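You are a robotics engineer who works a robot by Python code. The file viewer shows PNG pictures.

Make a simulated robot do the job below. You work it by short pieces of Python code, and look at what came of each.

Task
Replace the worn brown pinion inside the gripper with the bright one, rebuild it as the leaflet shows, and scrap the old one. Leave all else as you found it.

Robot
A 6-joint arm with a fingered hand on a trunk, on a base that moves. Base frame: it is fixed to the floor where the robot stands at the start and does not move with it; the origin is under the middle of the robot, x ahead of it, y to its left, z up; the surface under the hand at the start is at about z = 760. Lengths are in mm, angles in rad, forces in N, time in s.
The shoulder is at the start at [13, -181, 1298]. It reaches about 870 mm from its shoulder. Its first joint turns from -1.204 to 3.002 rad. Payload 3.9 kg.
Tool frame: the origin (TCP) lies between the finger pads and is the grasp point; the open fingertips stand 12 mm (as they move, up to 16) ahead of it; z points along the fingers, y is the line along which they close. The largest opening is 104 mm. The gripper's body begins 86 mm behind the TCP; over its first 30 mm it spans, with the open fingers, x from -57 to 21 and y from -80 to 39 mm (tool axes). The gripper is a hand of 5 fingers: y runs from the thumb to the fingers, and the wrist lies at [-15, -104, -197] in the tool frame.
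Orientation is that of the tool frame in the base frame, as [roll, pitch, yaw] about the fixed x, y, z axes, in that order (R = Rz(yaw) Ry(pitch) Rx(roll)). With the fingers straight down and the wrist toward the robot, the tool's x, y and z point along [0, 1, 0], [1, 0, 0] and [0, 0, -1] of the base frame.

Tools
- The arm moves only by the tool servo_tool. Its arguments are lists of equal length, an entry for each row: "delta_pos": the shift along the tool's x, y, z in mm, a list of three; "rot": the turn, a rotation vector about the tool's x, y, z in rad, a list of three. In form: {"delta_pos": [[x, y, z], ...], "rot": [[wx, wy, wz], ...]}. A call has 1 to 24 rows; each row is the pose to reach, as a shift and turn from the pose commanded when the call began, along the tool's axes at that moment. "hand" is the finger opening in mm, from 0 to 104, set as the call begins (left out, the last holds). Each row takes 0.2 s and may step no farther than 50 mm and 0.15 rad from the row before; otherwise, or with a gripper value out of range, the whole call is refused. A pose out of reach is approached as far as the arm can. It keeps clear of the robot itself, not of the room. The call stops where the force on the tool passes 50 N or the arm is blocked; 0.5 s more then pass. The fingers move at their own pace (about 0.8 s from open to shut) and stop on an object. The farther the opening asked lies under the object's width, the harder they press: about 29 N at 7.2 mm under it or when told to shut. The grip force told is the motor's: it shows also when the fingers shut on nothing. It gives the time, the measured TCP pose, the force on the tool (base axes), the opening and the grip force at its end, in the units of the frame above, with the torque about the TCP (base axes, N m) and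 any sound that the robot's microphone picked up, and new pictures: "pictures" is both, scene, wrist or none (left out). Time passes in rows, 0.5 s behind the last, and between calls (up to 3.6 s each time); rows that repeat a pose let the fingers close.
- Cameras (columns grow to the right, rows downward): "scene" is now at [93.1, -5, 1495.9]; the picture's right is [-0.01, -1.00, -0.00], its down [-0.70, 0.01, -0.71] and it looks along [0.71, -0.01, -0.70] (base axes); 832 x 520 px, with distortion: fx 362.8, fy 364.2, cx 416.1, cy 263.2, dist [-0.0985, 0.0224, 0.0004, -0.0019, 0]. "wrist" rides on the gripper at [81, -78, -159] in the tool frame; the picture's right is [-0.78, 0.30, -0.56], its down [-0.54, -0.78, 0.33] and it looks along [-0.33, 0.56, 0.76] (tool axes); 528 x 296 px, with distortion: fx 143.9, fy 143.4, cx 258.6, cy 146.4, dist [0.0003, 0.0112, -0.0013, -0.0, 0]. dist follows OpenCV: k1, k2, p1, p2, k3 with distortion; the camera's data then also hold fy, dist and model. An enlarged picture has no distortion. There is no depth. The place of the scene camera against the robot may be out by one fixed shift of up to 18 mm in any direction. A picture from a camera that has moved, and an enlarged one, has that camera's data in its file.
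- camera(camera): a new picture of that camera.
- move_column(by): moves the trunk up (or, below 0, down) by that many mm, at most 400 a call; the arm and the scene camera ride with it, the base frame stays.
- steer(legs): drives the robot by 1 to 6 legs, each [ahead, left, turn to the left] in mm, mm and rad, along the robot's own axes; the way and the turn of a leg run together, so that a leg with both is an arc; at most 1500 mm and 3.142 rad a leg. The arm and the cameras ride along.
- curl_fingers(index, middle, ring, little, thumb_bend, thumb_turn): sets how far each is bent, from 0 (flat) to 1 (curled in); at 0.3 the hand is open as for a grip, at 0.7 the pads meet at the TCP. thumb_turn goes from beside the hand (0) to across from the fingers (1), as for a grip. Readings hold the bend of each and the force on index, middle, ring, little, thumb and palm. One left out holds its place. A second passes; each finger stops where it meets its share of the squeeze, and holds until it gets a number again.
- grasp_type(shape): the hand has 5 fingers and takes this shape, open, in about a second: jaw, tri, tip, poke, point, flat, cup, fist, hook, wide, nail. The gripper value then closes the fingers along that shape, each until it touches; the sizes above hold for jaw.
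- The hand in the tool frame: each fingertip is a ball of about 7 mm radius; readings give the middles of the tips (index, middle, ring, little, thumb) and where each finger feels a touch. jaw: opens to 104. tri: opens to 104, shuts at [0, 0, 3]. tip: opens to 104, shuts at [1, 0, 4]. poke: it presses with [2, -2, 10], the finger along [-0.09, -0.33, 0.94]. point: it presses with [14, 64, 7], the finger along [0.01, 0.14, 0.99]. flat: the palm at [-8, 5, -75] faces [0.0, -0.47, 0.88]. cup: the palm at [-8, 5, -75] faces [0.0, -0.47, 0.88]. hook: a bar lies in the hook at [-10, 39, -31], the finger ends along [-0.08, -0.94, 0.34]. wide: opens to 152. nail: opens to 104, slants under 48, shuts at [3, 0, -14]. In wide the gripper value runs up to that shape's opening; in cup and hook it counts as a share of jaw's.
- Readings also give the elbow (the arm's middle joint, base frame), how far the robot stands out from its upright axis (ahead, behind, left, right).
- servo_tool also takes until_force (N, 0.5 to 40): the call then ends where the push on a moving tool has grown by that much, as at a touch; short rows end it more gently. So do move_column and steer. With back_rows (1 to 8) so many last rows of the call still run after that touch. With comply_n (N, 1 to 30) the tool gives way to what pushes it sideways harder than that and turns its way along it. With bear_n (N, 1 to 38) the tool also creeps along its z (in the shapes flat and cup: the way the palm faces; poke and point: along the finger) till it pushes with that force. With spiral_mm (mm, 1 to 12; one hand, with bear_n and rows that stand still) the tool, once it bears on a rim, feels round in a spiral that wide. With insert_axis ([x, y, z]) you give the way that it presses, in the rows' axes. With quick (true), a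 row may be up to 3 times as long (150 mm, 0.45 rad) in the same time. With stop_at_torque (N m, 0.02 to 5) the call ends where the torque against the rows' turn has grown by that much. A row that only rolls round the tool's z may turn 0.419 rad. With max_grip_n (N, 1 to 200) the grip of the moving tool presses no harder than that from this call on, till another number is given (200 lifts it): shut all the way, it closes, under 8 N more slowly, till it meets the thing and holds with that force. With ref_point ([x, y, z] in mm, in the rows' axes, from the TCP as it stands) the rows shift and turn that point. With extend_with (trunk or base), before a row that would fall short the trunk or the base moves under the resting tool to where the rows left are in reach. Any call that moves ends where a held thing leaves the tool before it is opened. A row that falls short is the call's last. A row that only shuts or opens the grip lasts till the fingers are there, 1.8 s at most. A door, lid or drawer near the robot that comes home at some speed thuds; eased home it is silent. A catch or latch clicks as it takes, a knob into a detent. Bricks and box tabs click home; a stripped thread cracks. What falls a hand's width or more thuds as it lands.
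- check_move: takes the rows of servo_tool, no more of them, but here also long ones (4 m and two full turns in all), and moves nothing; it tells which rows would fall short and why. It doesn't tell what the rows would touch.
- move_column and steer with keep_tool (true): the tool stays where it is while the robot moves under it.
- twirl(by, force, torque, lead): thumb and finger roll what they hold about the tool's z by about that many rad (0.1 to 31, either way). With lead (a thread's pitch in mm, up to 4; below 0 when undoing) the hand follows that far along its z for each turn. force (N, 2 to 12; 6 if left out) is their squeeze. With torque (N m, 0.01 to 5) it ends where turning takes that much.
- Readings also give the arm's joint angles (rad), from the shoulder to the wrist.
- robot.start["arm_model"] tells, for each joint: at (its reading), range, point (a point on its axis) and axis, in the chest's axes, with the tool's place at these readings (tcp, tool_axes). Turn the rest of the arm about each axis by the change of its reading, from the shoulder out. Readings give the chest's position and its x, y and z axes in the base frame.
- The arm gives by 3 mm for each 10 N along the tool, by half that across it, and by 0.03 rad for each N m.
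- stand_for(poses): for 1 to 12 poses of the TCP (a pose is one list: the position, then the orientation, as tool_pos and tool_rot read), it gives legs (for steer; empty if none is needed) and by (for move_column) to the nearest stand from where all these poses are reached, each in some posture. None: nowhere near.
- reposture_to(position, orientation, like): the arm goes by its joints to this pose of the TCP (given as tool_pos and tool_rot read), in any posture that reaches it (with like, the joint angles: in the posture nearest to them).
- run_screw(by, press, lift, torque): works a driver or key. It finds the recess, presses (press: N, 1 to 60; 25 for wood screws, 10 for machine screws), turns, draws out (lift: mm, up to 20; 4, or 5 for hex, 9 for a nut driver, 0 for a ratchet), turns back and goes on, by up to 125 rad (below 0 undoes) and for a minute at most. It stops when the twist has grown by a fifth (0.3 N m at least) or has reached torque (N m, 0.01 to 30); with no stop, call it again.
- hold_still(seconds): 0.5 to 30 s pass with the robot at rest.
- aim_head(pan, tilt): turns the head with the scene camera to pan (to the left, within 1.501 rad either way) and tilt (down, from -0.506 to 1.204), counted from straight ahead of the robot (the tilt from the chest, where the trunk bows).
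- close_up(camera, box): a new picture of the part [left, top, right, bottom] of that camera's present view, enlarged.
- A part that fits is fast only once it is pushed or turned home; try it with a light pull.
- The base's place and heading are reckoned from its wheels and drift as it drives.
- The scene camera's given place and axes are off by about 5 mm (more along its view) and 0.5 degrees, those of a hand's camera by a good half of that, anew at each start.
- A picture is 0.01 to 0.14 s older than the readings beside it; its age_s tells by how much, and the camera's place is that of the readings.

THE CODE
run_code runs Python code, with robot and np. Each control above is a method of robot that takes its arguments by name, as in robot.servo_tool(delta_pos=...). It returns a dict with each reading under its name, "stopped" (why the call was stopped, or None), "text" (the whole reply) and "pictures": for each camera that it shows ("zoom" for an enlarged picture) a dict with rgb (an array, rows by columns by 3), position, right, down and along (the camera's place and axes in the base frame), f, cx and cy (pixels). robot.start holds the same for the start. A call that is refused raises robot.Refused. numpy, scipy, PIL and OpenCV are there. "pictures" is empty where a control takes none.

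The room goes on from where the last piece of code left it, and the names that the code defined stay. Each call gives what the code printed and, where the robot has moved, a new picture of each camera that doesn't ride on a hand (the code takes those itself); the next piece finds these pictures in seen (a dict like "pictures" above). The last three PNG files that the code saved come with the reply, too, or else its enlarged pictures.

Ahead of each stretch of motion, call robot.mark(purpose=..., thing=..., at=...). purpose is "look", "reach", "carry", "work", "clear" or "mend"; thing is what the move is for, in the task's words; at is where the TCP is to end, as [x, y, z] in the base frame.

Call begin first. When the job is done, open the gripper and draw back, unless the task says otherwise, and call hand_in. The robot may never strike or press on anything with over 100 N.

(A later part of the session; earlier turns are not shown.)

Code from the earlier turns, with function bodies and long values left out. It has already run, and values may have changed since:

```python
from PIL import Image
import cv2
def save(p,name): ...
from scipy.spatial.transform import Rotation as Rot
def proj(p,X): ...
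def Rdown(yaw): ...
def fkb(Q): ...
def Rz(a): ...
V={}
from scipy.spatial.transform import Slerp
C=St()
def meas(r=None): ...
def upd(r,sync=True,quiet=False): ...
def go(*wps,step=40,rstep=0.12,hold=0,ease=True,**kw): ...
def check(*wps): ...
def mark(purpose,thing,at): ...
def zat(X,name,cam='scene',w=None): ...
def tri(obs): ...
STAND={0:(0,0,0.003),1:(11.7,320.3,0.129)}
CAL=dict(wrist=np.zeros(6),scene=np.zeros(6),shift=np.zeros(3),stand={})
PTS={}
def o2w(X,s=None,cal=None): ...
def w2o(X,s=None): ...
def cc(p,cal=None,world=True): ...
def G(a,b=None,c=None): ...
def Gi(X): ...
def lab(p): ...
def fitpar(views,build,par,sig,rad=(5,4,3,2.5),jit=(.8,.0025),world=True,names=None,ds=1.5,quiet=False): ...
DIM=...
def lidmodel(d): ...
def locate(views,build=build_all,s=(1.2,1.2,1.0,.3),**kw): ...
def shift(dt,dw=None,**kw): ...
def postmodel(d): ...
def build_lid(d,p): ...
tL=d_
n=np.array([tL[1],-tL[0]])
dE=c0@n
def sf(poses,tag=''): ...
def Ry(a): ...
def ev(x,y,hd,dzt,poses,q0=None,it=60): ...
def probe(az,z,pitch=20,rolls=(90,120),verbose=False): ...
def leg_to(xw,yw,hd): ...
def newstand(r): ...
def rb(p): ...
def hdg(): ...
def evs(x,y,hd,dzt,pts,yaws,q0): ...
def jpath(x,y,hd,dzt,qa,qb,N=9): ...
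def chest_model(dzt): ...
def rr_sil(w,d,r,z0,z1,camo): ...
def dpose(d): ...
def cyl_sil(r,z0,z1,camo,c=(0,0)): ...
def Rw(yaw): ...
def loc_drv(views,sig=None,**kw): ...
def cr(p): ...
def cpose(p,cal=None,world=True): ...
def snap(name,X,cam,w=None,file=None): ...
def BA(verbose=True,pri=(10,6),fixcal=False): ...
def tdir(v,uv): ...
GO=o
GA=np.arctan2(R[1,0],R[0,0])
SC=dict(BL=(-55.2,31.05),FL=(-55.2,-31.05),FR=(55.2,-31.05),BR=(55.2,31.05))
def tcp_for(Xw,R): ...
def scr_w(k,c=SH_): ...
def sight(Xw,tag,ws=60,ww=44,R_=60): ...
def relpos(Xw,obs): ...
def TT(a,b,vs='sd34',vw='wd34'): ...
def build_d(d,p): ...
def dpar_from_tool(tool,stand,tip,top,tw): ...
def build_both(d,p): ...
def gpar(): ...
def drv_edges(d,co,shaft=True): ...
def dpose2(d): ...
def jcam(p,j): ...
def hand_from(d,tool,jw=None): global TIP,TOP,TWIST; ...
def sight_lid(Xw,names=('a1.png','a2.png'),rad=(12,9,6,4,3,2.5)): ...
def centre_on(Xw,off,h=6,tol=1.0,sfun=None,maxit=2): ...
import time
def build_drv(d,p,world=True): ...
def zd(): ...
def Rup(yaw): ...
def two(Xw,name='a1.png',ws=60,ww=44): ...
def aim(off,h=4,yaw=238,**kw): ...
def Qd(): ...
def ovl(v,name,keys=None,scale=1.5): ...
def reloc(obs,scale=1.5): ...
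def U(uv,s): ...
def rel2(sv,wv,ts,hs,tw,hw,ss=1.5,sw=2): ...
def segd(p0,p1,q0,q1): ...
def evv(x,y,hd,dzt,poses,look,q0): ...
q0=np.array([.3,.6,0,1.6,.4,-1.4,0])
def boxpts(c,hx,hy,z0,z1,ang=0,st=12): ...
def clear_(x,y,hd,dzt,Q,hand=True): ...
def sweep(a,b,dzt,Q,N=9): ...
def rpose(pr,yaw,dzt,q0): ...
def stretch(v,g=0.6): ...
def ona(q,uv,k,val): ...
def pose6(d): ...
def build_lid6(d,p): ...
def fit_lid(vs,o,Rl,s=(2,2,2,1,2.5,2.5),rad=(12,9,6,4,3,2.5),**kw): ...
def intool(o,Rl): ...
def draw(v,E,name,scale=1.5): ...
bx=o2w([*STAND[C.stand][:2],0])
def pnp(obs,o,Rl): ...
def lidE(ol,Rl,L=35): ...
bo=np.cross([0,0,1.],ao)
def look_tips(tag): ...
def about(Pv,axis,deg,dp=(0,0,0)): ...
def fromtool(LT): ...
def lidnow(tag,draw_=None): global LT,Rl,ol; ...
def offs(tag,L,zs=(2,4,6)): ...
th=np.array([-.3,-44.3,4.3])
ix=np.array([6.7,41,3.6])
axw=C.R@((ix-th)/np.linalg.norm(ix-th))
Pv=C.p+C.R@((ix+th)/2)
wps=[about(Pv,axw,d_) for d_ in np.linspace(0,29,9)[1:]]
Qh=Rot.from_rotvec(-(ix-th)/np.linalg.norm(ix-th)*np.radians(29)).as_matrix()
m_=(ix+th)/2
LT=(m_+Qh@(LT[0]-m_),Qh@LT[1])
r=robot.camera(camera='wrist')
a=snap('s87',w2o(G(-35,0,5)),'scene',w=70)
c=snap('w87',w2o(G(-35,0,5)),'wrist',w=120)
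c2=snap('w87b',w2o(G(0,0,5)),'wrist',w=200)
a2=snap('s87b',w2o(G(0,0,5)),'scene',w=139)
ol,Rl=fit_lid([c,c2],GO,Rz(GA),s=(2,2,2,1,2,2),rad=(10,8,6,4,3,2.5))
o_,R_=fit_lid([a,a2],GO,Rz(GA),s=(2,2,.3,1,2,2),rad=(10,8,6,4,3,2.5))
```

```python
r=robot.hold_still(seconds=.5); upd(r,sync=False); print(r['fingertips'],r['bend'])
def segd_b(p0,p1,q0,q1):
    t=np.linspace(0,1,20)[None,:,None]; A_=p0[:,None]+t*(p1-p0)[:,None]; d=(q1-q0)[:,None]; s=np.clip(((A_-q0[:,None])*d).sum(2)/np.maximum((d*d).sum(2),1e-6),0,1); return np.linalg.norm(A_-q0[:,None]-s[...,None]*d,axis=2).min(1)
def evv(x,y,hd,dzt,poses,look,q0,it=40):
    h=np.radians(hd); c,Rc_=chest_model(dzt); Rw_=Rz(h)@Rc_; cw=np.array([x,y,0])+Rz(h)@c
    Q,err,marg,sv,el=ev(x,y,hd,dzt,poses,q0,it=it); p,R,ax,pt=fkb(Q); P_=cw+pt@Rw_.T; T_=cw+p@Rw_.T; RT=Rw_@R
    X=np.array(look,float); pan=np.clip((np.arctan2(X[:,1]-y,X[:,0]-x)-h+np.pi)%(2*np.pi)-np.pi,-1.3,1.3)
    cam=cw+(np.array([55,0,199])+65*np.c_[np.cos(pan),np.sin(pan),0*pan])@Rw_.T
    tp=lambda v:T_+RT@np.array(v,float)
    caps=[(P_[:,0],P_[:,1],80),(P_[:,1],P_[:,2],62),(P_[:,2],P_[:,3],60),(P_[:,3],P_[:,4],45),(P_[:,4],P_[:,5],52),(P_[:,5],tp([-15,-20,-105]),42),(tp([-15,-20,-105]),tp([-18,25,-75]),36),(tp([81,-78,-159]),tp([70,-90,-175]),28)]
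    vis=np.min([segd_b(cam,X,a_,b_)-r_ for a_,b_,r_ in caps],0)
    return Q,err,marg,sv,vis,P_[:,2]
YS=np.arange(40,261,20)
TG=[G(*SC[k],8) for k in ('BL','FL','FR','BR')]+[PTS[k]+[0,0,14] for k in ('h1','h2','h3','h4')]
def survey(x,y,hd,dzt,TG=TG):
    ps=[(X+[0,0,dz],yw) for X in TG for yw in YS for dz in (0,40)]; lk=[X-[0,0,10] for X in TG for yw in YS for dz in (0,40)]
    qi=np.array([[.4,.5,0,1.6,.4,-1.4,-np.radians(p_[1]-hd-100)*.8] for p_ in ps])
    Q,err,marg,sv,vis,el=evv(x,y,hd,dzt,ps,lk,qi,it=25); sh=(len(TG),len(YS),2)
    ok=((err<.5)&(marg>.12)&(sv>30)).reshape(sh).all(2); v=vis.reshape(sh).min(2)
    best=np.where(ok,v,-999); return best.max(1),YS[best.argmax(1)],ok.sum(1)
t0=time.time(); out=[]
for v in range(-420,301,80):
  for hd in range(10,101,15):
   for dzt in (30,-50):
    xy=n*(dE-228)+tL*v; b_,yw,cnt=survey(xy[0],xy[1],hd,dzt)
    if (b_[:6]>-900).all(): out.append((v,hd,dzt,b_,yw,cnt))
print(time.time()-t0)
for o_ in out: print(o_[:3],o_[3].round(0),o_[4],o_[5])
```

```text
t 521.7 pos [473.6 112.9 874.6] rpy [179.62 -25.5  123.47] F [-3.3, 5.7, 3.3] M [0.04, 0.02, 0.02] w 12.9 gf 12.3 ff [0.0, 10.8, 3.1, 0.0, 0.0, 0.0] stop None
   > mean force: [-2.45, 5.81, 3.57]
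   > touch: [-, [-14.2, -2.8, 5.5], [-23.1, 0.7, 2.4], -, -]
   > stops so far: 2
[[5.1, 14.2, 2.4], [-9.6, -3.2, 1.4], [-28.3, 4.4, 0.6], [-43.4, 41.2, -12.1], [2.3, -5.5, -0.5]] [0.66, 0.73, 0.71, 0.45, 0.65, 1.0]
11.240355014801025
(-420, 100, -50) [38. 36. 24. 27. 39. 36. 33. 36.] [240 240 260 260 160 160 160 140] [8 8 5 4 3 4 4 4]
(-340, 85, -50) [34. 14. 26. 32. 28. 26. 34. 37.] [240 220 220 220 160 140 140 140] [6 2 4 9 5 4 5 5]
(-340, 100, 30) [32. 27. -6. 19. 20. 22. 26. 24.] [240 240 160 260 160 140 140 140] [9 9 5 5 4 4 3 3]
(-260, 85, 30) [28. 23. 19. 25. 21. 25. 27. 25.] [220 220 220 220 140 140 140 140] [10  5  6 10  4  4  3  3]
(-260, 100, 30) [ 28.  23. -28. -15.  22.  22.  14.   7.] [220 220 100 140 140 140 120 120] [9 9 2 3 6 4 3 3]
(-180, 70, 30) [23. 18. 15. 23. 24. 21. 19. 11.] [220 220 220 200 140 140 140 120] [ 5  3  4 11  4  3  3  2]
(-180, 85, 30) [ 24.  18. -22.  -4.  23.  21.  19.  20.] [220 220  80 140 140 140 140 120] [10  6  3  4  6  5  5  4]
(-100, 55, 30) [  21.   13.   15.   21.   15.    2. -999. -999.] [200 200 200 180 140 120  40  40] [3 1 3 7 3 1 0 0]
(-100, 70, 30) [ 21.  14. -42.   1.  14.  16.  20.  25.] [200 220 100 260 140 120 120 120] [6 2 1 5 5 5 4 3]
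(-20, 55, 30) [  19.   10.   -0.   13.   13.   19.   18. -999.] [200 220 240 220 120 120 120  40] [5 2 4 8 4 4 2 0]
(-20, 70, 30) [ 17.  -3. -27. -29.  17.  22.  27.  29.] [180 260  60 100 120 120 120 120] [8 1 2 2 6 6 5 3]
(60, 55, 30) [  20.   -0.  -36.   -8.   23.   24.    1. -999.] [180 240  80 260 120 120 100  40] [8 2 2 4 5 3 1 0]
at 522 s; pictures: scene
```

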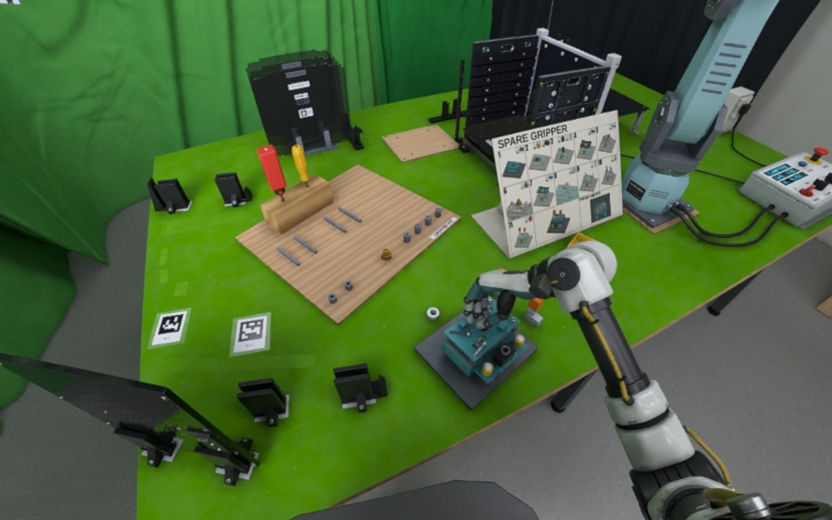

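```python
mark('clear','lid',C.p+[0,0,40])
r=go((C.p+[0,0,4],),(C.p+[0,0,40],),step=9,hand=34,max_grip_n=200); print(r['fingertips'])
a=snap('s88',w2o(G(-10,0,5)),'scene',w=100); c=snap('w88',w2o(G(-35,0,5)),'wrist',w=100)
ovl(a,'a1.png',keys=['x']); ovl(c,'a2.png',keys=['x'],scale=2.4)
```

```text
t 523.9 pos [472.7 112.2 914.1] rpy [179.85 -24.98 123.3 ] F [-0.5, 0.3, 0.6] M [0.0, -0.02, -0.03] w 34.1 gf 0.1 ff [0.0, 0.1, 0.1, 0.0, 0.0, 0.1] stop None
   > joints allow a turn about the tool's z of: [0.873, -1.047]
   > stops so far: 2
[[6.2, 23.9, 4.5], [-10.6, 23.9, 3.4], [-28.1, 24.9, 0.3], [-42.2, 25.9, -11.5], [0.6, -25.5, 3.3]]
at 524 s; pictures: scene, a1.png, a2.png
```

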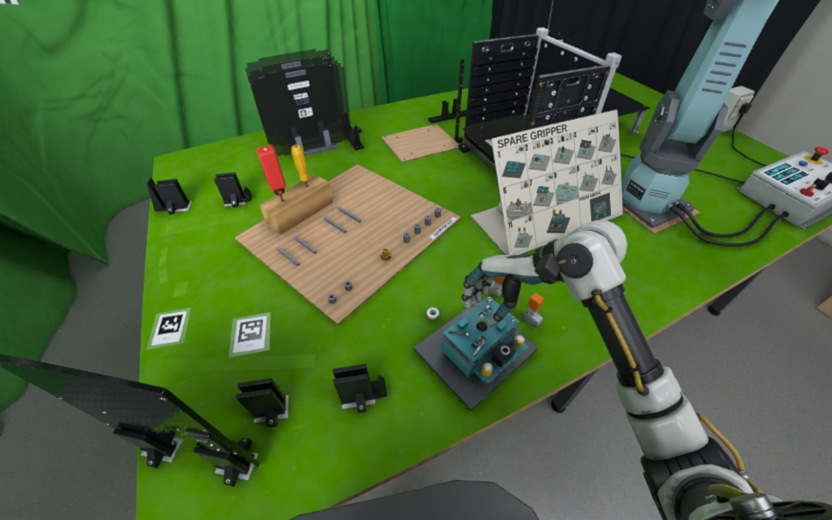

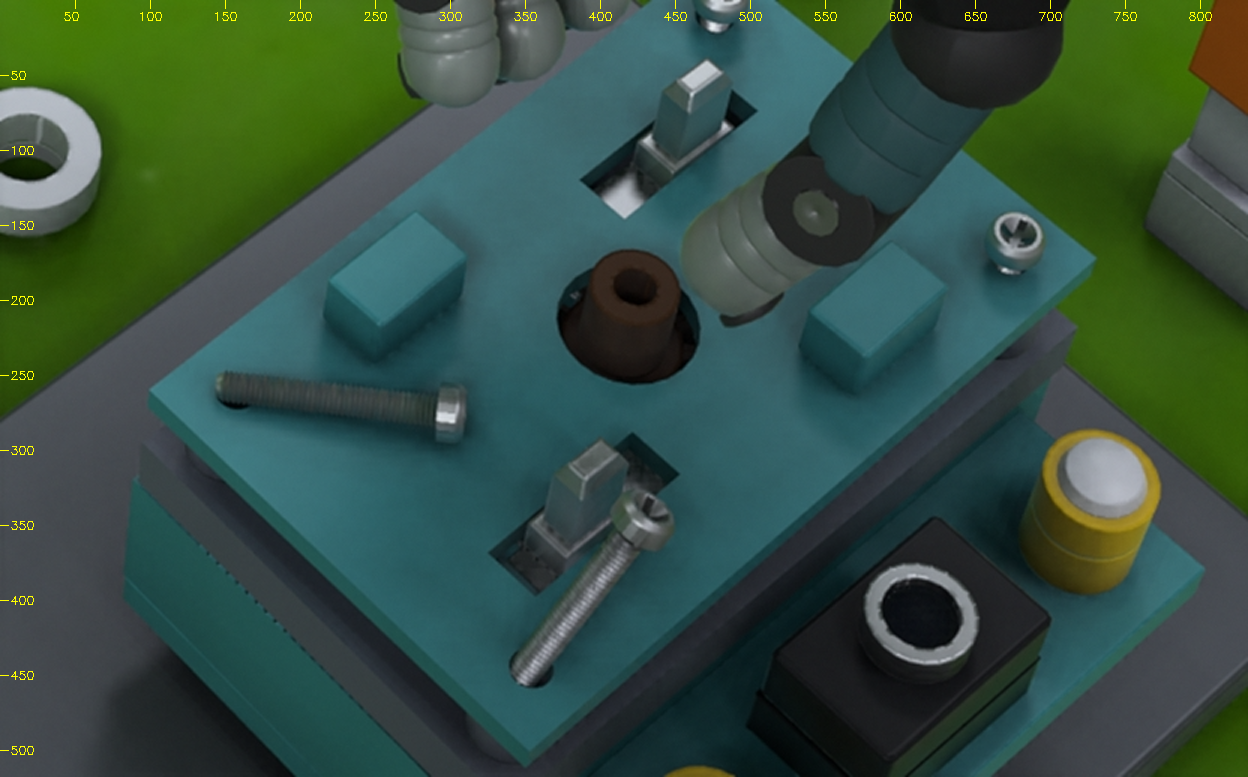

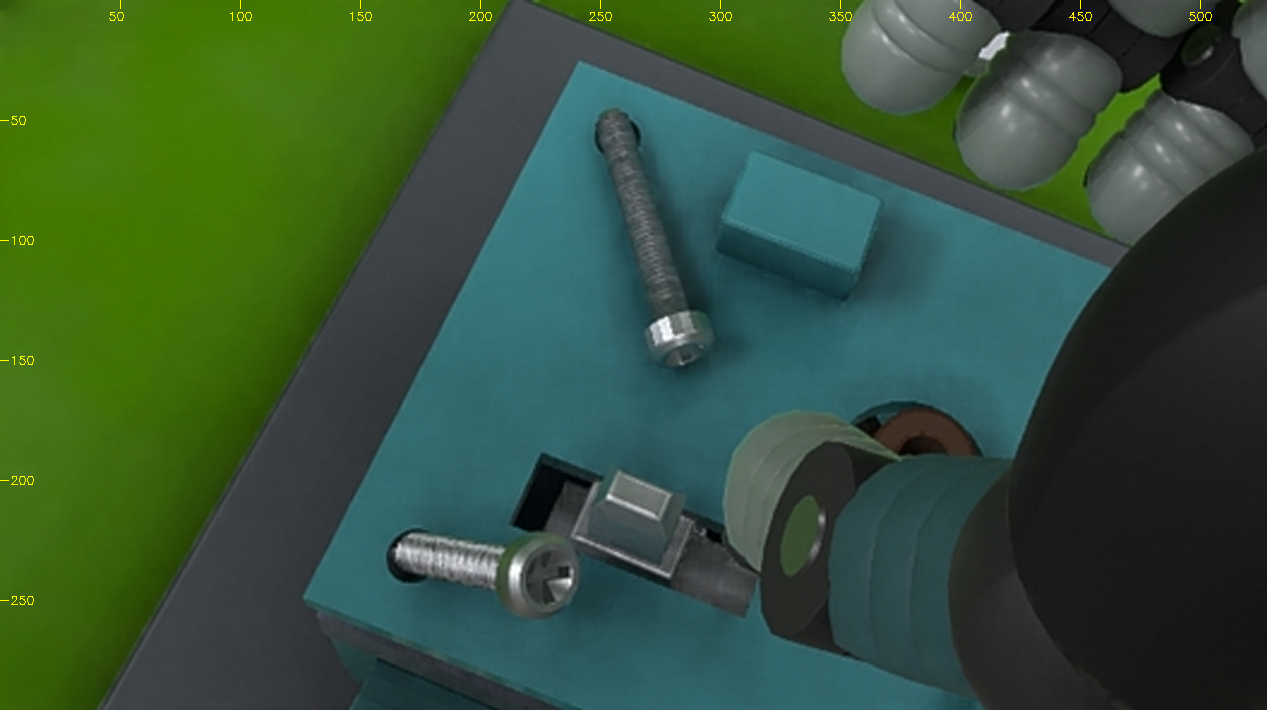

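```python
qs=cc(V['s88']); qw=cc(V['w88'])
print('holes',ona(qs,U((531,671),1.5),2,0).round(1),ona(qw,U((413,556),2.4),2,0).round(1),ona(qs,U((235,392),1.5),2,0).round(1),ona(qw,U((617,134),2.4),2,0).round(1))
print('BL tip',ona(qs,U((219,385),1.5),2,2.3).round(1),ona(qw,U((610,116),2.4),2,2.3).round(1),'head',ona(qs,U((451,414),1.5),2,4.5).round(1),ona(qw,U((679,338),2.4),2,4.5).round(1))
for z in (26,28,30,32): print('FL top',z,ona(qs,U((651,512),1.5),2,z).round(1),ona(qw,U((549,576),2.4),2,z).round(1))
def Rlean(yaw,px=0,py=0): return Rdown(yaw)@Rot.from_rotvec(np.radians([px,py,0])).as_matrix()
EX={'lid':(G(-8,0,0),Rlean(122.7,0,6)),'lidup':(G(-8,0,40),Rlean(122.7,0,6)),'d':((644,395,790),Rlean(128,0,6)),'dup':((644,395,850),Rlean(128,0,6)),'newpin':((749,281,788),Rdown(140)),'pin':(G(0,0,5),Rdown(200)),
    'brg':((564,187,762),Rdown(160)),'BL0':(G(-34,4,6),Rlean(252,0,-35)),'BL1':(G(-55,31,36),Rdown(252)),'FL':(G(-40,-25,30),Rdown(225)),'drvFR':(G(55,-31,180),Rdown(236)),'drvBL':(G(-55,31,180),Rdown(236))}
print(Rlean(122.7,0,6)[:,2]@np.r_[np.cos(GA),np.sin(GA),0], Rlean(252,0,-35)[:,2], list(EX))
for v,hd,dzt in ((-260,85,30),(-220,80,30),(-220,85,30),(-260,90,0),(-300,90,0),(-300,90,-40),(-340,95,-40),(-260,85,-20),(-220,80,-10)):
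    xy=n*(dE-228)+tL*v; b_,yw,cnt=survey(xy[0],xy[1],hd,dzt); ps=list(EX.values())
    qi=np.array([[.4,.5,0,1.6,.4,-1.4,-np.radians((np.degrees(np.arctan2(p_[1][1,0],p_[1][0,0]))-30)%360+30-hd-100)*.8] for p_ in ps])
    Q,err,marg,sv,vis,el=evv(xy[0],xy[1],hd,dzt,ps,[np.array(p_[0])-[0,0,5] for p_ in ps],qi)
    print(v,hd,dzt,b_.round(0),yw); print('    err',err.round(0),'\n    marg',marg.round(2),'\n    sv',sv.round(0),'vis',vis.round(0))
```

```text
holes [-53.4 -33.5   0. ] [-50.2 -31.7   0. ] [-54.4  28.9   0. ] [-51.5  30.8   0. ]
BL tip [-56.6  30.5   2.3] [-53.2  32.    2.3] head [-33.9   3.2   4.5] [-30.9   5.2   4.5]
FL top 26 [-34.3 -34.7  26. ] [-31.5 -32.9  26. ]
FL top 28 [-35.4 -35.3  28. ] [-31.3 -33.3  28. ]
FL top 30 [-36.4 -36.   30. ] [-31.1 -33.7  30. ]
FL top 32 [-37.5 -36.6  32. ] [-31.  -34.1  32. ]
-0.1045284546674224 [ 0.18  0.55 -0.82] ['lid', 'lidup', 'd', 'dup', 'newpin', 'pin', 'brg', 'BL0', 'BL1', 'FL', 'drvFR', 'drvBL']
-260 85 30 [28. 23. 19. 25. 21. 25. 27. 25.] [220 220 220 220 140 140 140 140]
    err [ 0.  0. 23.  0.  0.  0.  0.  0.  0.  0. 36.  0.] 
    marg [0.19 0.16 0.   0.42 0.61 0.38 0.64 0.4  0.33 0.4  0.04 0.33] 
    sv [85. 82.  6. 33. 49. 71. 85. 69. 87. 69.  6. 57.] vis [-42. -44. -20. -21.   6.  12.   6. -25.  22.  21.  30.  32.]
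-220 80 30 [26. 20. 17. 24. 22. 25. 23. 22.] [220 220 220 200 140 140 140 140]
    err [ 0.  0. 10.  0.  0.  0.  0.  0.  0.  0. 36.  0.] 
    marg [0.15 0.11 0.   0.54 0.7  0.35 0.62 0.37 0.26 0.35 0.03 0.28] 
    sv [82. 79.  5. 56. 59. 68. 86. 68. 85. 66.  7. 55.] vis [-34. -35. -18. -15.   9.  19.  -0. -26.  19.  19.  32.  29.]
-220 85 30 [26. 20.  5.  9. 23. 25. 23. 22.] [220 220 260 260 140 140 140 140]
    err [ 0.  0.  0.  0.  0.  0.  0.  0.  0.  0. 61.  0.] 
    marg [0.24 0.21 0.31 0.64 0.83 0.31 0.71 0.33 0.41 0.3  0.02 0.25] 
    sv [83. 78. 22. 72. 66. 64. 84. 63. 77. 61.  2. 39.] vis [-33. -34. -16. -11.  11.  19.  -0. -26.  19.  19.  32.  29.]
-260 90 0 [ 30.  24. -28. -15.  24.  28.  31.  29.] [220 220 100 140 140 140 140 140]
    err [ 0.  0.  0.  0.  0.  0.  0.  0.  0.  0. 67.  0.] 
    marg [0.27 0.25 0.39 0.7  0.92 0.26 0.77 0.28 0.46 0.27 0.01 0.27] 
    sv [82. 75. 31. 70. 72. 55. 90. 60. 72. 56.  3. 33.] vis [-42. -43. -19. -12.  13.  11.   1. -22.  23.  23.  24.  34.]
-300 90 0 [30. 25. 13. 17. 23. 26. 30. 33.] [240 240 260 260 140 140 140 140]
    err [ 0.  0. 21.  0.  0.  0.  0.  0.  0.  0. 40.  0.] 
    marg [0.23 0.21 0.   0.39 0.71 0.34 0.7  0.36 0.35 0.37 0.05 0.36] 
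    sv [87. 82.  7. 29. 58. 65. 91. 67. 83. 66.  4. 54.] vis [-45. -44. -22. -24.   5.   1.   5. -20.  27.  25.  37.  37.]
-300 90 -40 [  31.   26. -999.  -15.   28.   31.   35.   38.] [240 240  40 140 140 140 140 140]
    err [ 0.  0.  0.  0.  0.  0.  0.  0.  0.  0. 46.  0.] 
    marg [0.2  0.18 0.3  0.66 0.92 0.22 0.74 0.24 0.32 0.26 0.03 0.34] 
    sv [81. 75. 21. 60. 77. 51. 95. 57. 74. 55.  4. 49.] vis [-45. -37. -24. -21.  11.   4.   5. -17.  27.  27.  42.  38.]
-340 95 -40 [ 34.  30. -13.   3.  28.  30.  33.  37.] [240 240 100 160 160 140 140 140]
    err [ 0.  0. 13.  0.  0.  0.  0.  0.  0.  0. 47.  0.] 
    marg [0.29 0.28 0.   0.48 0.86 0.27 0.79 0.29 0.39 0.32 0.08 0.4 ] 
    sv [85. 79.  8. 37. 67. 53. 95. 59. 75. 58.  3. 49.] vis [-42. -35. -27. -25.   8.  -5.   6. -15.  31.  27.  38.  39.]
-260 85 -20 [30. 25. 10. 14. 26. 30. 33. 31.] [220 220 260 260 140 140 140 140]
    err [ 0.  0.  0.  0.  0.  0.  0.  0.  0.  0. 43.  0.] 
    marg [0.15 0.12 0.37 0.61 0.86 0.24 0.68 0.26 0.27 0.27 0.01 0.3 ] 
    sv [80. 74. 29. 67. 77. 56. 94. 60. 77. 57.  5. 51.] vis [-43. -41. -21. -17.  11.  11.  -1. -20.  24.  23.  42.  34.]
-220 80 -10 [27. 22.  7. 11. 27. 30. 28. 26.] [220 220 260 260 140 140 140 140]
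    err [ 0.  0.  0.  0.  0.  0.  0.  0.  0.  0. 41.  0.] 
    marg [0.11 0.06 0.5  0.55 0.81 0.23 0.65 0.25 0.21 0.25 0.01 0.26] 
    sv [78. 72. 43. 76. 78. 56. 93. 60. 77. 56.  6. 51.] vis [-34. -35. -16. -13.  14.  20.  -8. -22.  20.  21.  41.  31.]
at 524 s; pictures: none, as the robot has not moved
```

```python
mark('mend','back-left screw lying on the lid',w2o(G(-34,4,10)))
r=robot.grasp_type(shape='tip'); upd(r,sync=False); print(r['fingertips'],r['bend'])
for hd in (5,10,14):
    ps=[(G(-34,4,10),Rlean(72,0,-12)),(G(-34,4,10),Rlean(72,0,0)),(G(-50,25,32),Rlean(72,0,30)),(G(-50,25,32),Rlean(72,0,-30)),(G(-55,31,40),Rlean(72)),(G(-34,-35,28),Rlean(122)),(G(-55,-31,40),Rlean(122)),((661,376,825),Rlean(130)),((661,376,805),Rlean(130)),((627,413,825),Rlean(130)),((627,413,825),Rlean(150)),((627,413,805),Rlean(150))]
    Q,err,marg,sv,vis,el=evv(bx[0],bx[1],hd,-50,ps,[np.array(p_[0])-[0,0,5] for p_ in ps],q0); print(hd,err.round(0),marg.round(2),sv.round(0),vis.round(0),clear_(bx[0],bx[1],hd,-50,Q[7:],hand=False),clear_(bx[0],bx[1],hd,-50,Q[:5],hand=False))
print(Rlean(72,0,30)[:,2])
```

```text
t 524.8 pos [472.7 112.3 913.8] rpy [179.97 -25.1  123.24] F [-0.3, -0.4, -0.2] M [-0.03, -0.01, 0.01] w 101.7 gf 0.0 ff [0.0, 0.1, 0.0, 0.1, 0.0, 0.1] stop None
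   > stops so far: 2
[[-0.8, 56.6, 2.4], [-9.3, -3.4, -43.2], [-25.4, -7.8, -50.2], [-37.1, -9.4, -56.8], [0.1, -58.4, 1.9]] [0.31, 0.9, 0.92, 0.93, 0.3, 0.98]
5 [ 35.   0.   0. 107.  52.   0.   0.   0.   0.  34.   0.   0.] [0.   0.02 0.27 0.   0.   0.19 0.15 0.06 0.07 0.   0.03 0.04] [85. 79. 69. 96. 80. 52. 49. 65. 57. 81. 61. 53.] [-37. -24.   7. -16. -13.   0.  -3.   7.   5.   0.  -4.  -4.] {'A': 48} {'A': 80, 'grip': 80}
10 [ 0.  0.  0. 61.  1.  0.  0.  0.  0.  0.  0.  0.] [0.03 0.14 0.21 0.   0.   0.13 0.09 0.13 0.14 0.03 0.1  0.11] [83. 77. 64. 96. 76. 44. 42. 81. 74. 92. 76. 70.] [-29. -23.   8.  -7. -24.   1.  -3.   7.   5.   6.  -4.  -4.] {'A': 41} {'A': 77, 'grip': 80}
14 [ 0.  0.  0. 25.  0.  0.  0.  0.  0.  0.  0.  0.] [0.11 0.24 0.18 0.   0.09 0.09 0.04 0.2  0.2  0.09 0.17 0.17] [ 82.  74.  59.  95.  74.  35.  35.  91.  86. 101.  86.  81.] [-29. -22.   9.   6. -24.   2.  -2.   7.   5.   5.  -4.  -4.] {'A': 31} {'A': 78, 'grip': 80}
[ 0.15  0.48 -0.87]
at 525 s; pictures: scene
```

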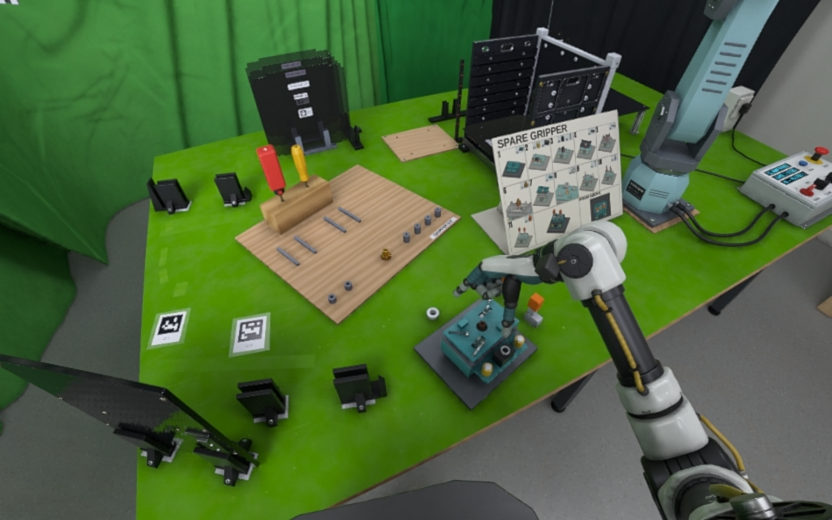

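```python
ps=[(G(-34,4,10),Rlean(72,0,30)),(G(-34,4,40),Rlean(72,0,30)),(G(-48,22,30),Rlean(78,0,-8)),(G(-55,31,40),Rlean(100,0,0)),(G(-34,-35,28),Rlean(122,0,15)),(G(-55,-31,50),Rlean(122,0,0)),((661,376,835),Rlean(130)),((661,376,805),Rlean(130)),((627,413,835),Rlean(135)),((627,413,805),Rlean(135))]
res=[]
for gap in (224,245,265,285):
 for v in (278,310,340,370):
  for hd in (5,10,15,20):
    xy=n*(dE-gap)+tL*v
    Q,err,marg,sv,vis,el=evv(xy[0],xy[1],hd,-50,ps,[np.array(p_[0])-[0,0,5] for p_ in ps],q0)
    if err.max()<.5: res.append((gap,v,hd,marg.min(),sv.min(),vis[0],vis[4],vis[6],vis[8],clear_(xy[0],xy[1],hd,-50,Q[6:],hand=False).get('A',99)))
res=np.array(res); print(res[np.argsort(-res[:,3])][:14].round(2))
```

```text
[[245.   370.    10.     0.23  35.05  26.91  43.04  10.79   6.12  46.  ]
 [265.   340.    15.     0.2   24.26  23.02  42.    13.47  10.12  46.  ]
 [224.   370.    10.     0.19   9.09  25.94  42.4    9.4    0.8   31.  ]
 [245.   340.    10.     0.18  40.93  20.92  41.79  12.12   5.28  46.  ]
 [265.   310.    15.     0.16  37.38  17.51  35.69  15.37   9.88  47.  ]
 [224.   370.     5.     0.14  44.85  25.2   42.33   9.61   0.96  44.  ]
 [285.   278.    20.     0.13  28.48  14.92  29.55  19.44  14.92  51.  ]
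 [224.   340.    10.     0.13  29.36  19.92  41.46   8.43   0.09  31.  ]
 [265.   278.    15.     0.13  42.73  12.33  29.31  17.46  10.49  50.  ]
 [245.   310.    10.     0.12  43.8   15.41  35.64  12.94   5.33  47.  ]
 [245.   310.    15.     0.1    5.47  16.03  36.49  12.76   5.06  33.  ]
 [245.   340.     5.     0.1   10.33  20.27  40.92  12.45   5.54  63.  ]
 [224.   310.    10.     0.09  36.85  14.39  36.85   7.91   0.41  33.  ]
 [224.   340.     5.     0.09  46.03  19.23  41.39   8.62   0.37  44.  ]]
at 525 s; pictures: none, as the robot has not moved
```

```python
xy=n*(dE-245)+tL*338
r=robot.steer(legs=[leg_to(*xy,10)]); upd(r); newstand(r)
a=snap('s89',w2o(G(0,0,0)),'scene',w=139); ovl(a,'a1.png',keys=['BL','BR','FL','FR']); b=snap('s90',w2o([690,340,785]),'scene',w=139); ovl(b,'a2.png')
```

```text
t 526.5 pos [450.7 203.9 913.7] rpy [179.68 -24.87 128.34] F [-0.5, 0.2, -0.6] M [0.01, -0.02, 0.0] w 97.3 gf 0.1 ff [0.0, 0.0, 0.0, 0.1, 0.0, 0.1] stop None
   > stops so far: 2
stand 12 (-3.6, 353.2, 0.148) [-18.14  -3.13   0.03]
at 529 s; pictures: scene, a1.png, a2.png
```

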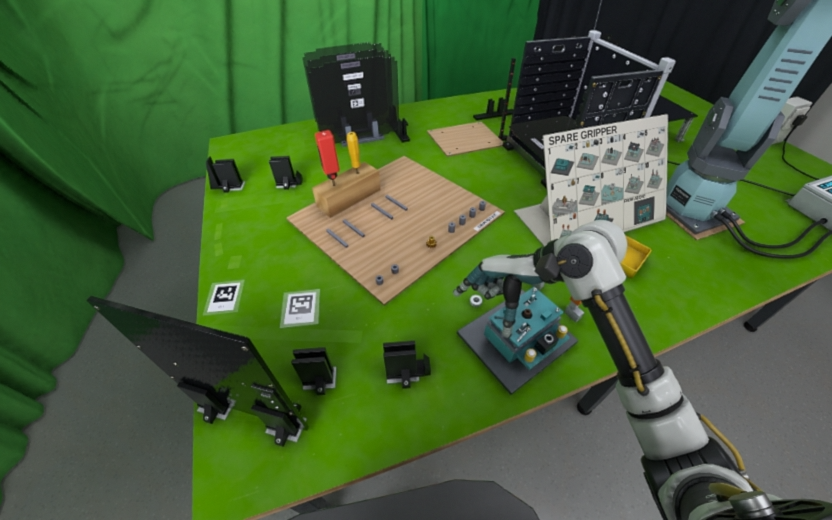

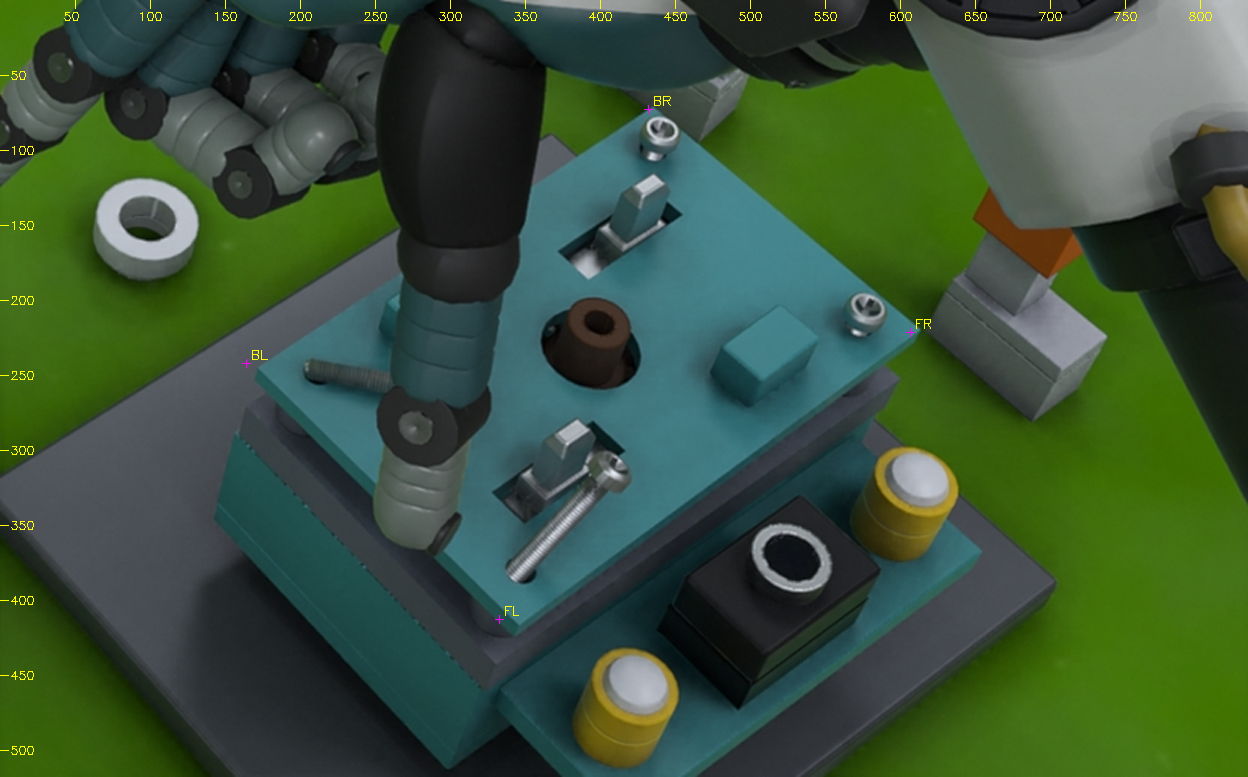

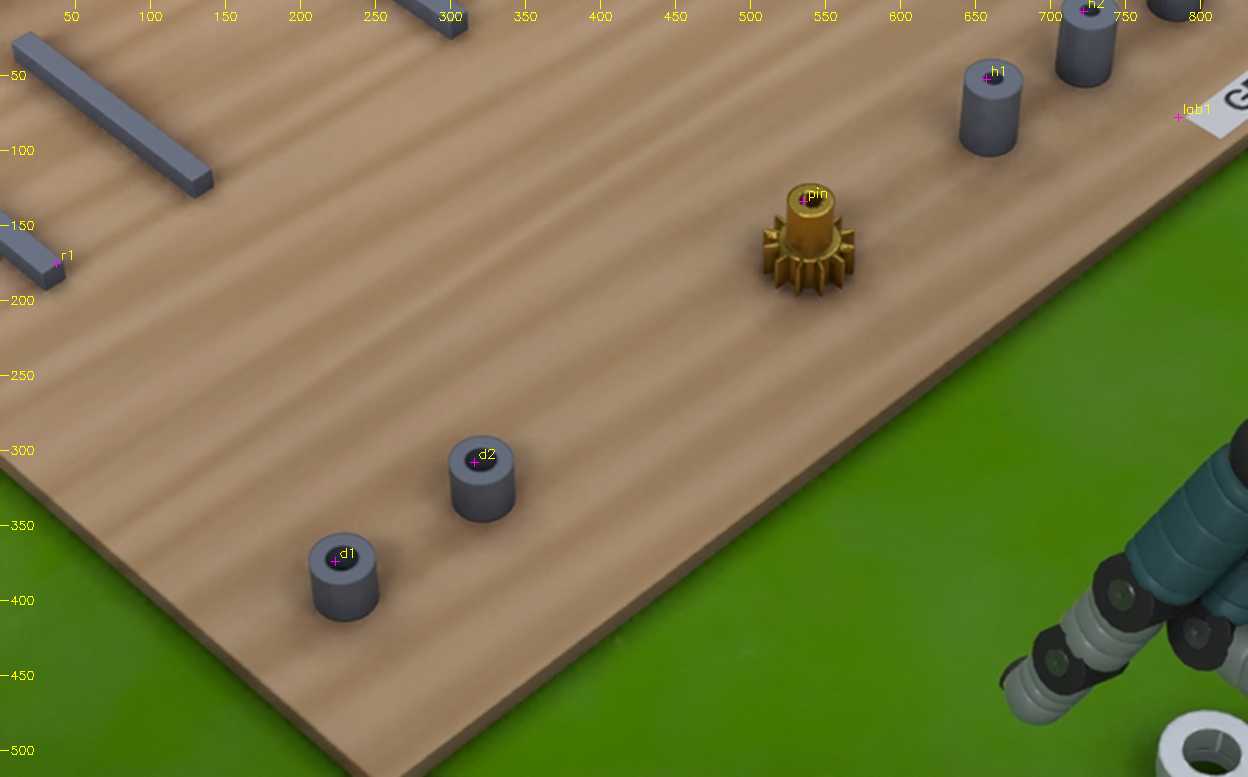

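```python
reloc({'s90':dict(d1=(342,558),d2=(481,460),pin=(811,200),h1=(993,78),lab1=(1187,117))})
bx=o2w([*STAND[C.stand][:2],0])
def Gd(v): return Rz(GA)@np.array(v,float)          # direction, gripper frame -> world
def W2(v): return Rz(-CAL['stand'][C.stand][2])@v    # direction or rotation, world -> readings
def align(a_,b_):
    a_=np.array(a_,float)/np.linalg.norm(a_); b_=np.array(b_,float)/np.linalg.norm(b_); c_=np.cross(a_,b_); s=np.linalg.norm(c_)
    return np.eye(3) if s<1e-9 else Rot.from_rotvec(c_/s*np.arctan2(s,a_@b_)).as_matrix()
PIN=np.array([0,-.5,4.])
uF=Gd([.583,-.037,.81]); HF=G(-35.7,-34.6,24.4)
RF=W2(align([0,0,1],uF)@Rdown(153)); tF=w2o(HF)-RF@PIN
hov=tF+W2(uF)*28; check((hov,RF),(tF,RF))
mark('mend','front-left screw leaning in its hole',tF)
r=go((C.p*.5+hov*.5+[0,0,12],Slerp([0,1],Rot.from_matrix([C.R,RF]))(.5).as_matrix()),(hov,RF),step=22,rstep=.1,hand=26); print(r['fingertips'])
LIDP=[G(0,0,0)+Gd([.6,-1.6,0]),Rz(GA+np.radians(1.2))]
def regcam(v,o=None,Rl_=None,s=(2,2,2,.7),more=(),rad=(12,9,6,4,3,2.5)):
    """fit the flat lid in this view; gives the world->lid transform as this camera sees it"""
    o=LIDP[0] if o is None else o; Rl_=LIDP[1] if Rl_ is None else Rl_
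    d=dict(DIM,x=o[0],y=o[1],z=o[2],yaw=np.degrees(np.arctan2(Rl_[1,0],Rl_[0,0])),rx=0,ry=0)
    d=fitpar([v,*more],build_lid6,d,dict(zip(('x','y','z','yaw'),s)),jit=None,rad=rad); return pose6(d)
def lcam(v,P):
    q=cc(v); o,R_=P; q['position']=(q['position']-o)@R_
    for k in ('right','down','along'): q[k]=q[k]@R_
    q.pop('_R',None); return q
def lidviews(tag,X,ws=70,ww=60):
    g=w2o(G(0,0,0)); A_=snap('sL'+tag,g,'scene',w=139); B_=snap('wL'+tag,g,'wrist',w=200)
    a=snap('s'+tag,w2o(X),'scene',w=ws); c=snap('w'+tag,w2o(X),'wrist',w=ww)
    Ps=regcam(A_,s=(2,2,.05,.7)); Pw=regcam(B_); p,R=meas()
    C.qs=lcam(a,Ps); C.qw=lcam(c,Pw); C.tl=((o2w(p)-Pw[0])@Pw[1],Pw[1].T@Rz(CAL['stand'][C.stand][2])@R); C.Pw=Pw
    ovl(a,'a1.png',keys=['x']); ovl(c,'a2.png',keys=['x'],scale=2); draw(B_,lidE(*Pw,L=0),'a3.png',2)
def l2t(X): return (np.array(X,float)-C.tl[0])@C.tl[1]
lidviews('91',HF+uF*8,ws=80,ww=80)
```

```text
stand 12 change [-0.72 -0.58  3.66] rms mm 0.13 world [-22.47 349.49] 10.268875809286259 gap 243.6682194365495
every row is in reach
t 532.9 pos [438.5  99.5 902.1] rpy [158.25 -29.11 156.82] F [0.3, -0.6, 0.4] M [-0.01, 0.0, -0.01] w 22.9 gf 0.0 ff [0.1, 0.0, 0.0, 0.1, 0.1, 0.1] stop None
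   > joints allow a turn about the tool's z of: [1.92, -0.698]
   > stops so far: 2
[[0.2, 17.9, 3.8], [-8.8, -3.9, -46.9], [-25.3, -7.6, -55.4], [-37.8, -8.2, -62.2], [0.0, -18.6, 1.8]]
n [403] med 0.35 x=466.16(0.09) y=110.61(0.08) z=852.32(0.05) yaw=-56.24(0.12)
n [172] med 0.12 x=468.72(0.26) y=110.01(0.25) z=852.38(0.49) yaw=-56.21(0.18)
at 533 s; pictures: scene, a1.png, a2.png, a3.png
```

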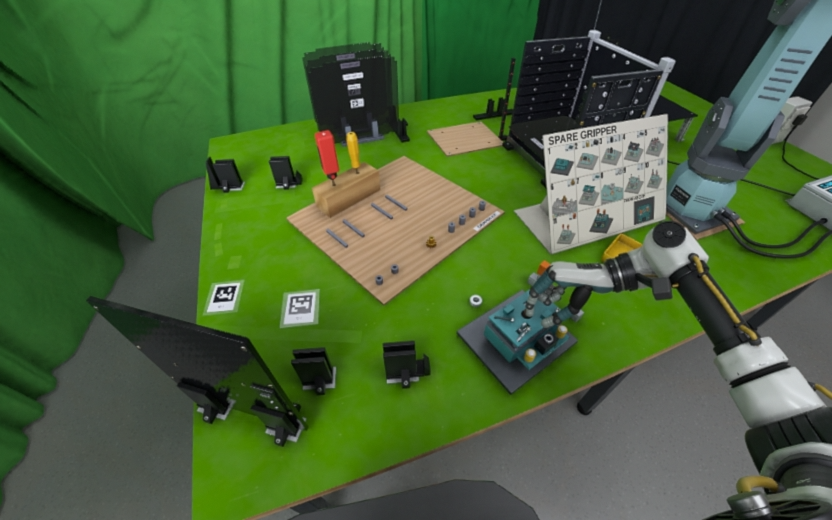

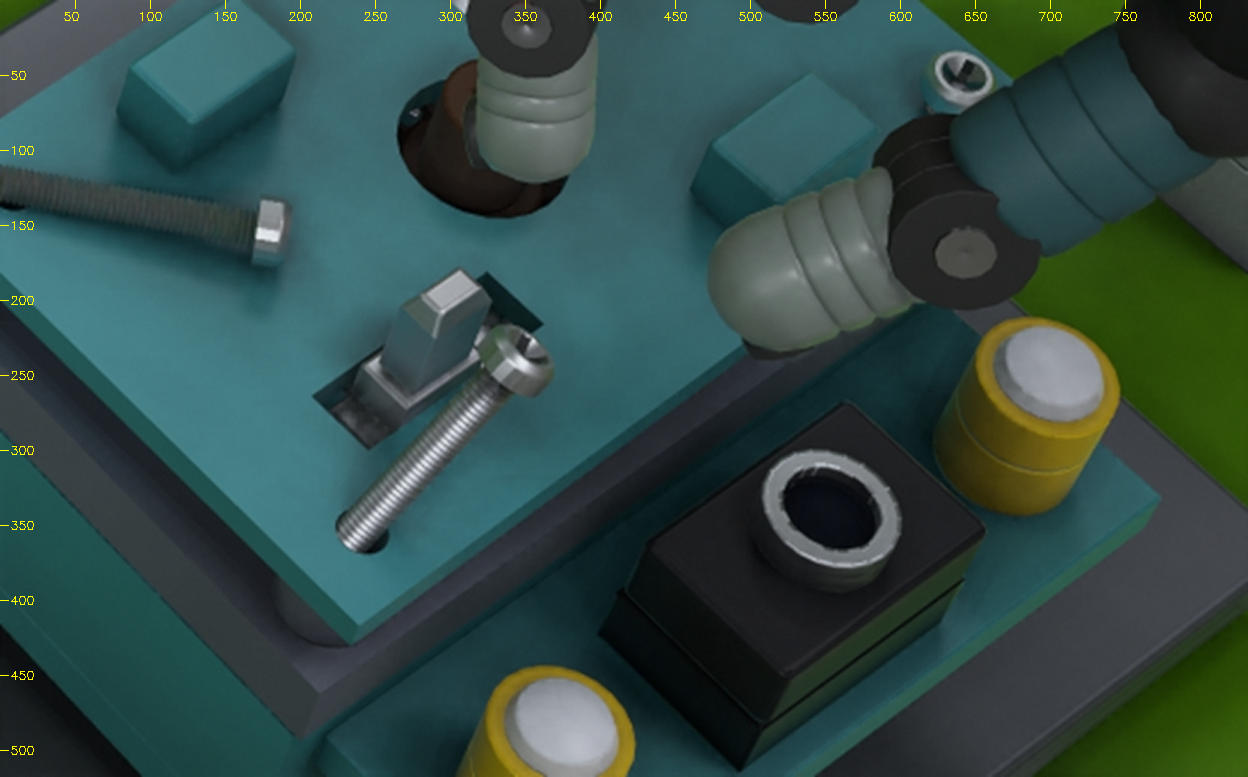

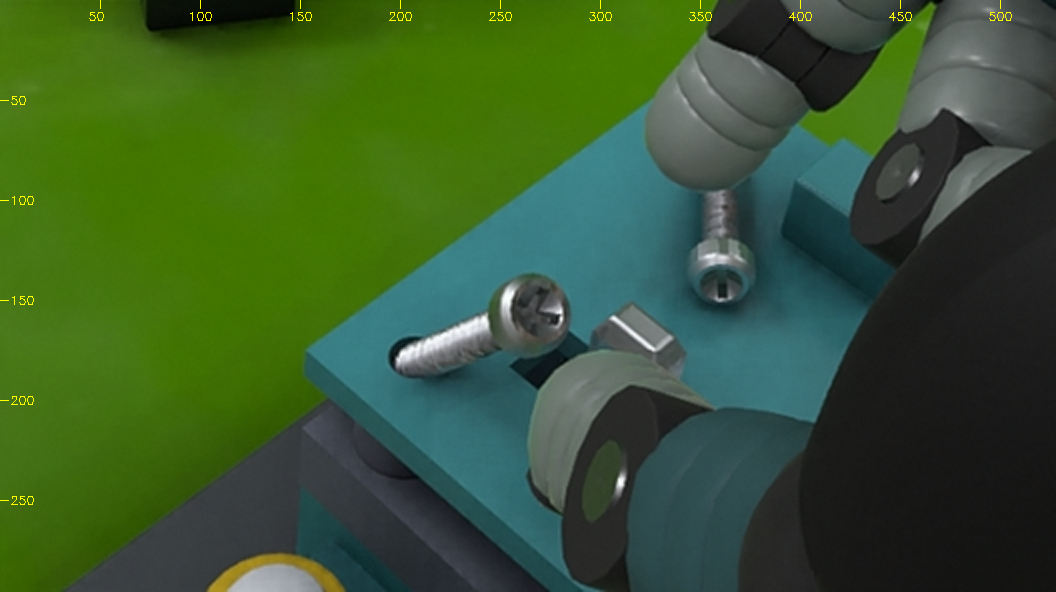

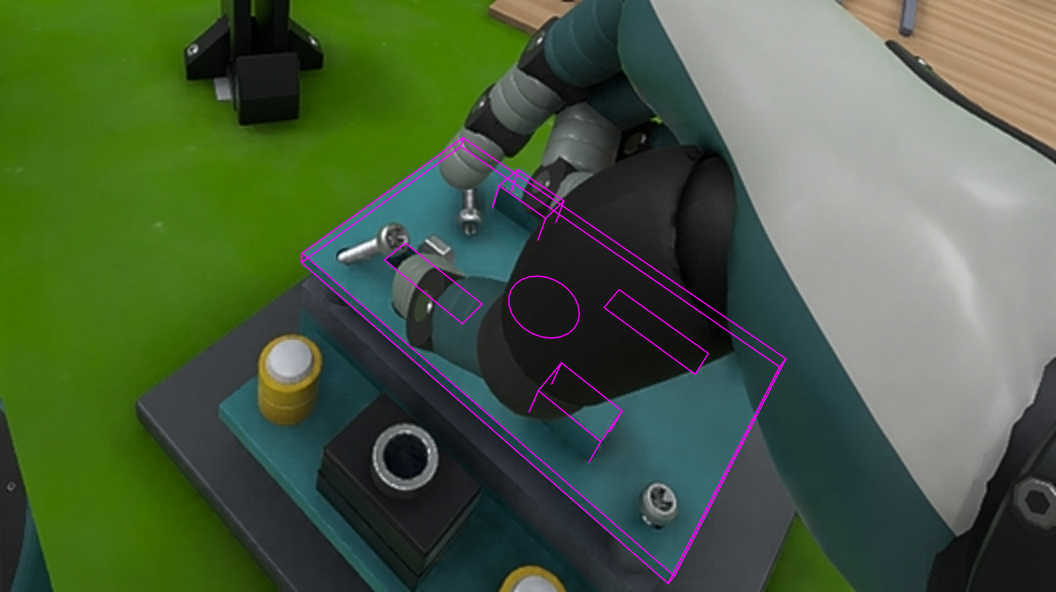

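```python
def T2(us,uw,sw=2):
    X,e=tri([(C.qs,U(us,1.5)),(C.qw,U(uw,sw))]); print('lid',X.round(1),'tool',l2t(X).round(1),'err %.1f'%e); return X
H=T2((516,360),(530,315)); B_=T2((360,531),(408,360)); I_=T2((537,123),(708,128)); HB=T2((271,232),(722,270))
u=(H-B_)/np.linalg.norm(H-B_); print(u,u@C.tl[1])
```

```text
lid [-37.5 -32.7  24.8] tool [-2.4 -0.8 28.9] err 0.1
lid [-55.3 -31.3  -0.5] tool [-2.7 -1.  59.9] err 0.4
lid [-28.6 -19.4  52.3] tool [-2.1 16.2  2. ] err 0.4
lid [-35.2   5.2   4.5] tool [-32.9  24.5  45.8] err 0.4
[ 0.57 -0.05  0.82] [ 0.01  0.01 -1.  ]
at 533 s; pictures: none, as the robot has not moved
```

```python
def tipcircles(v,name,scale=2,r=7.2,extra=()):
    q=cr(v); p,R=v['tool']; im=cv2.resize(v['rgb'],None,fx=scale,fy=scale,interpolation=cv2.INTER_CUBIC)
    ft=np.array(C.r['fingertips'])
    for X,rr in [(ft[0],r),(ft[4],r)]+list(extra):
        X=p+R@np.array(X,float); d=X-q['position']; e1=np.cross(d,[0,0,1.]); e1/=np.linalg.norm(e1); e2=np.cross(d,e1); e2/=np.linalg.norm(e2)
        t=np.linspace(0,2*np.pi,40); u=(proj(q,X+rr*(np.cos(t)[:,None]*e1+np.sin(t)[:,None]*e2))+.5)*scale-.5
        cv2.polylines(im,[(u*8).astype(np.int32)],True,(255,0,255),1,cv2.LINE_AA,3)
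    Image.fromarray(im).save(name)
tipcircles(V['w91'],'a1.png')
```

```text
at 533 s; pictures: a1.png
```

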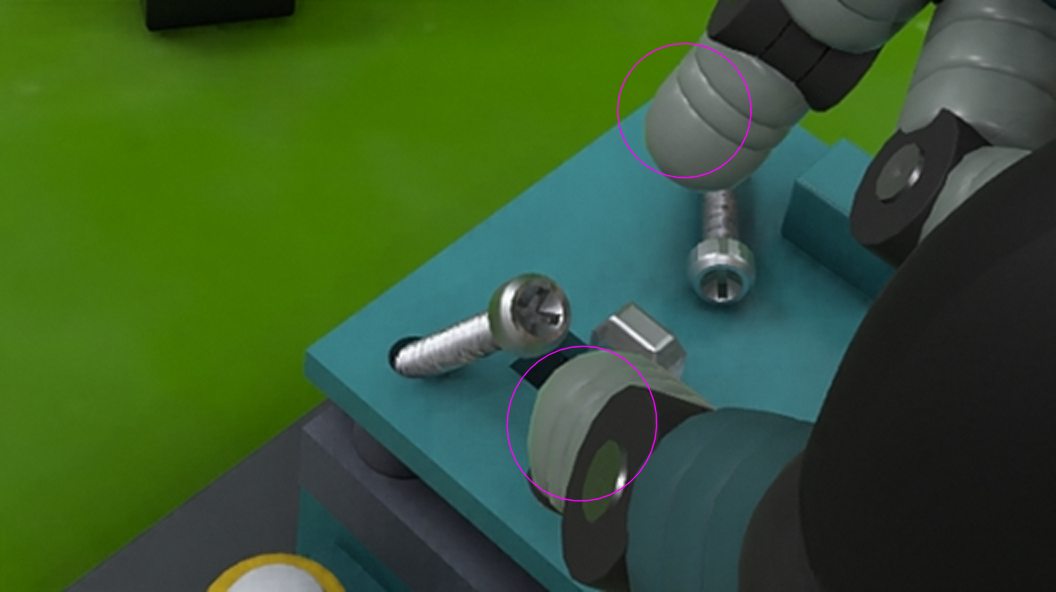

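```python
w0=robot.start['pictures']['wrist']; p0_,R0_=meas(robot.start); Cw=np.array([w0['right'],w0['down'],w0['along']]).T
RCT=R0_.T@Cw; PCT=(np.array(w0['position'])-p0_)@R0_; print(PCT,RCT.T)
def toolnow():
    w=robot.camera(camera='wrist')['pictures']['wrist']; R=np.array([w['right'],w['down'],w['along']]).T@RCT.T
    u_,_,vt=np.linalg.svd(R); R=u_@vt; return np.array(w['position'])-R@PCT,R
p1,R1=toolnow(); p,R=meas(); print(p1,p,(p1-p)@R,np.degrees(Rot.from_matrix(R.T@R1).as_rotvec()),'cmd',C.p)
_zat0=zat
def zat(X,name,cam='scene',w=None):
    z=_zat0(X,name,cam,w); z['tool']=toolnow(); return z
V['w91']['tool']=(p1,R1); tipcircles(V['w91'],'a1.png'); print(CAL['wrist'])
```

```text
[  81.28  -79.18 -160.37] [[-0.78  0.3  -0.56]
 [-0.54 -0.78  0.33]
 [-0.33  0.56  0.76]]
[440.78  98.67 901.43] [438.5  99.5 902.1] [-2.44  0.34 -0.5 ] [ 0.12 -0.02  0.06] cmd [437.52  98.17 902.81]
[ 0.03 -0.13  1.42 -0.    0.    0.  ]
at 533 s; pictures: a1.png
```

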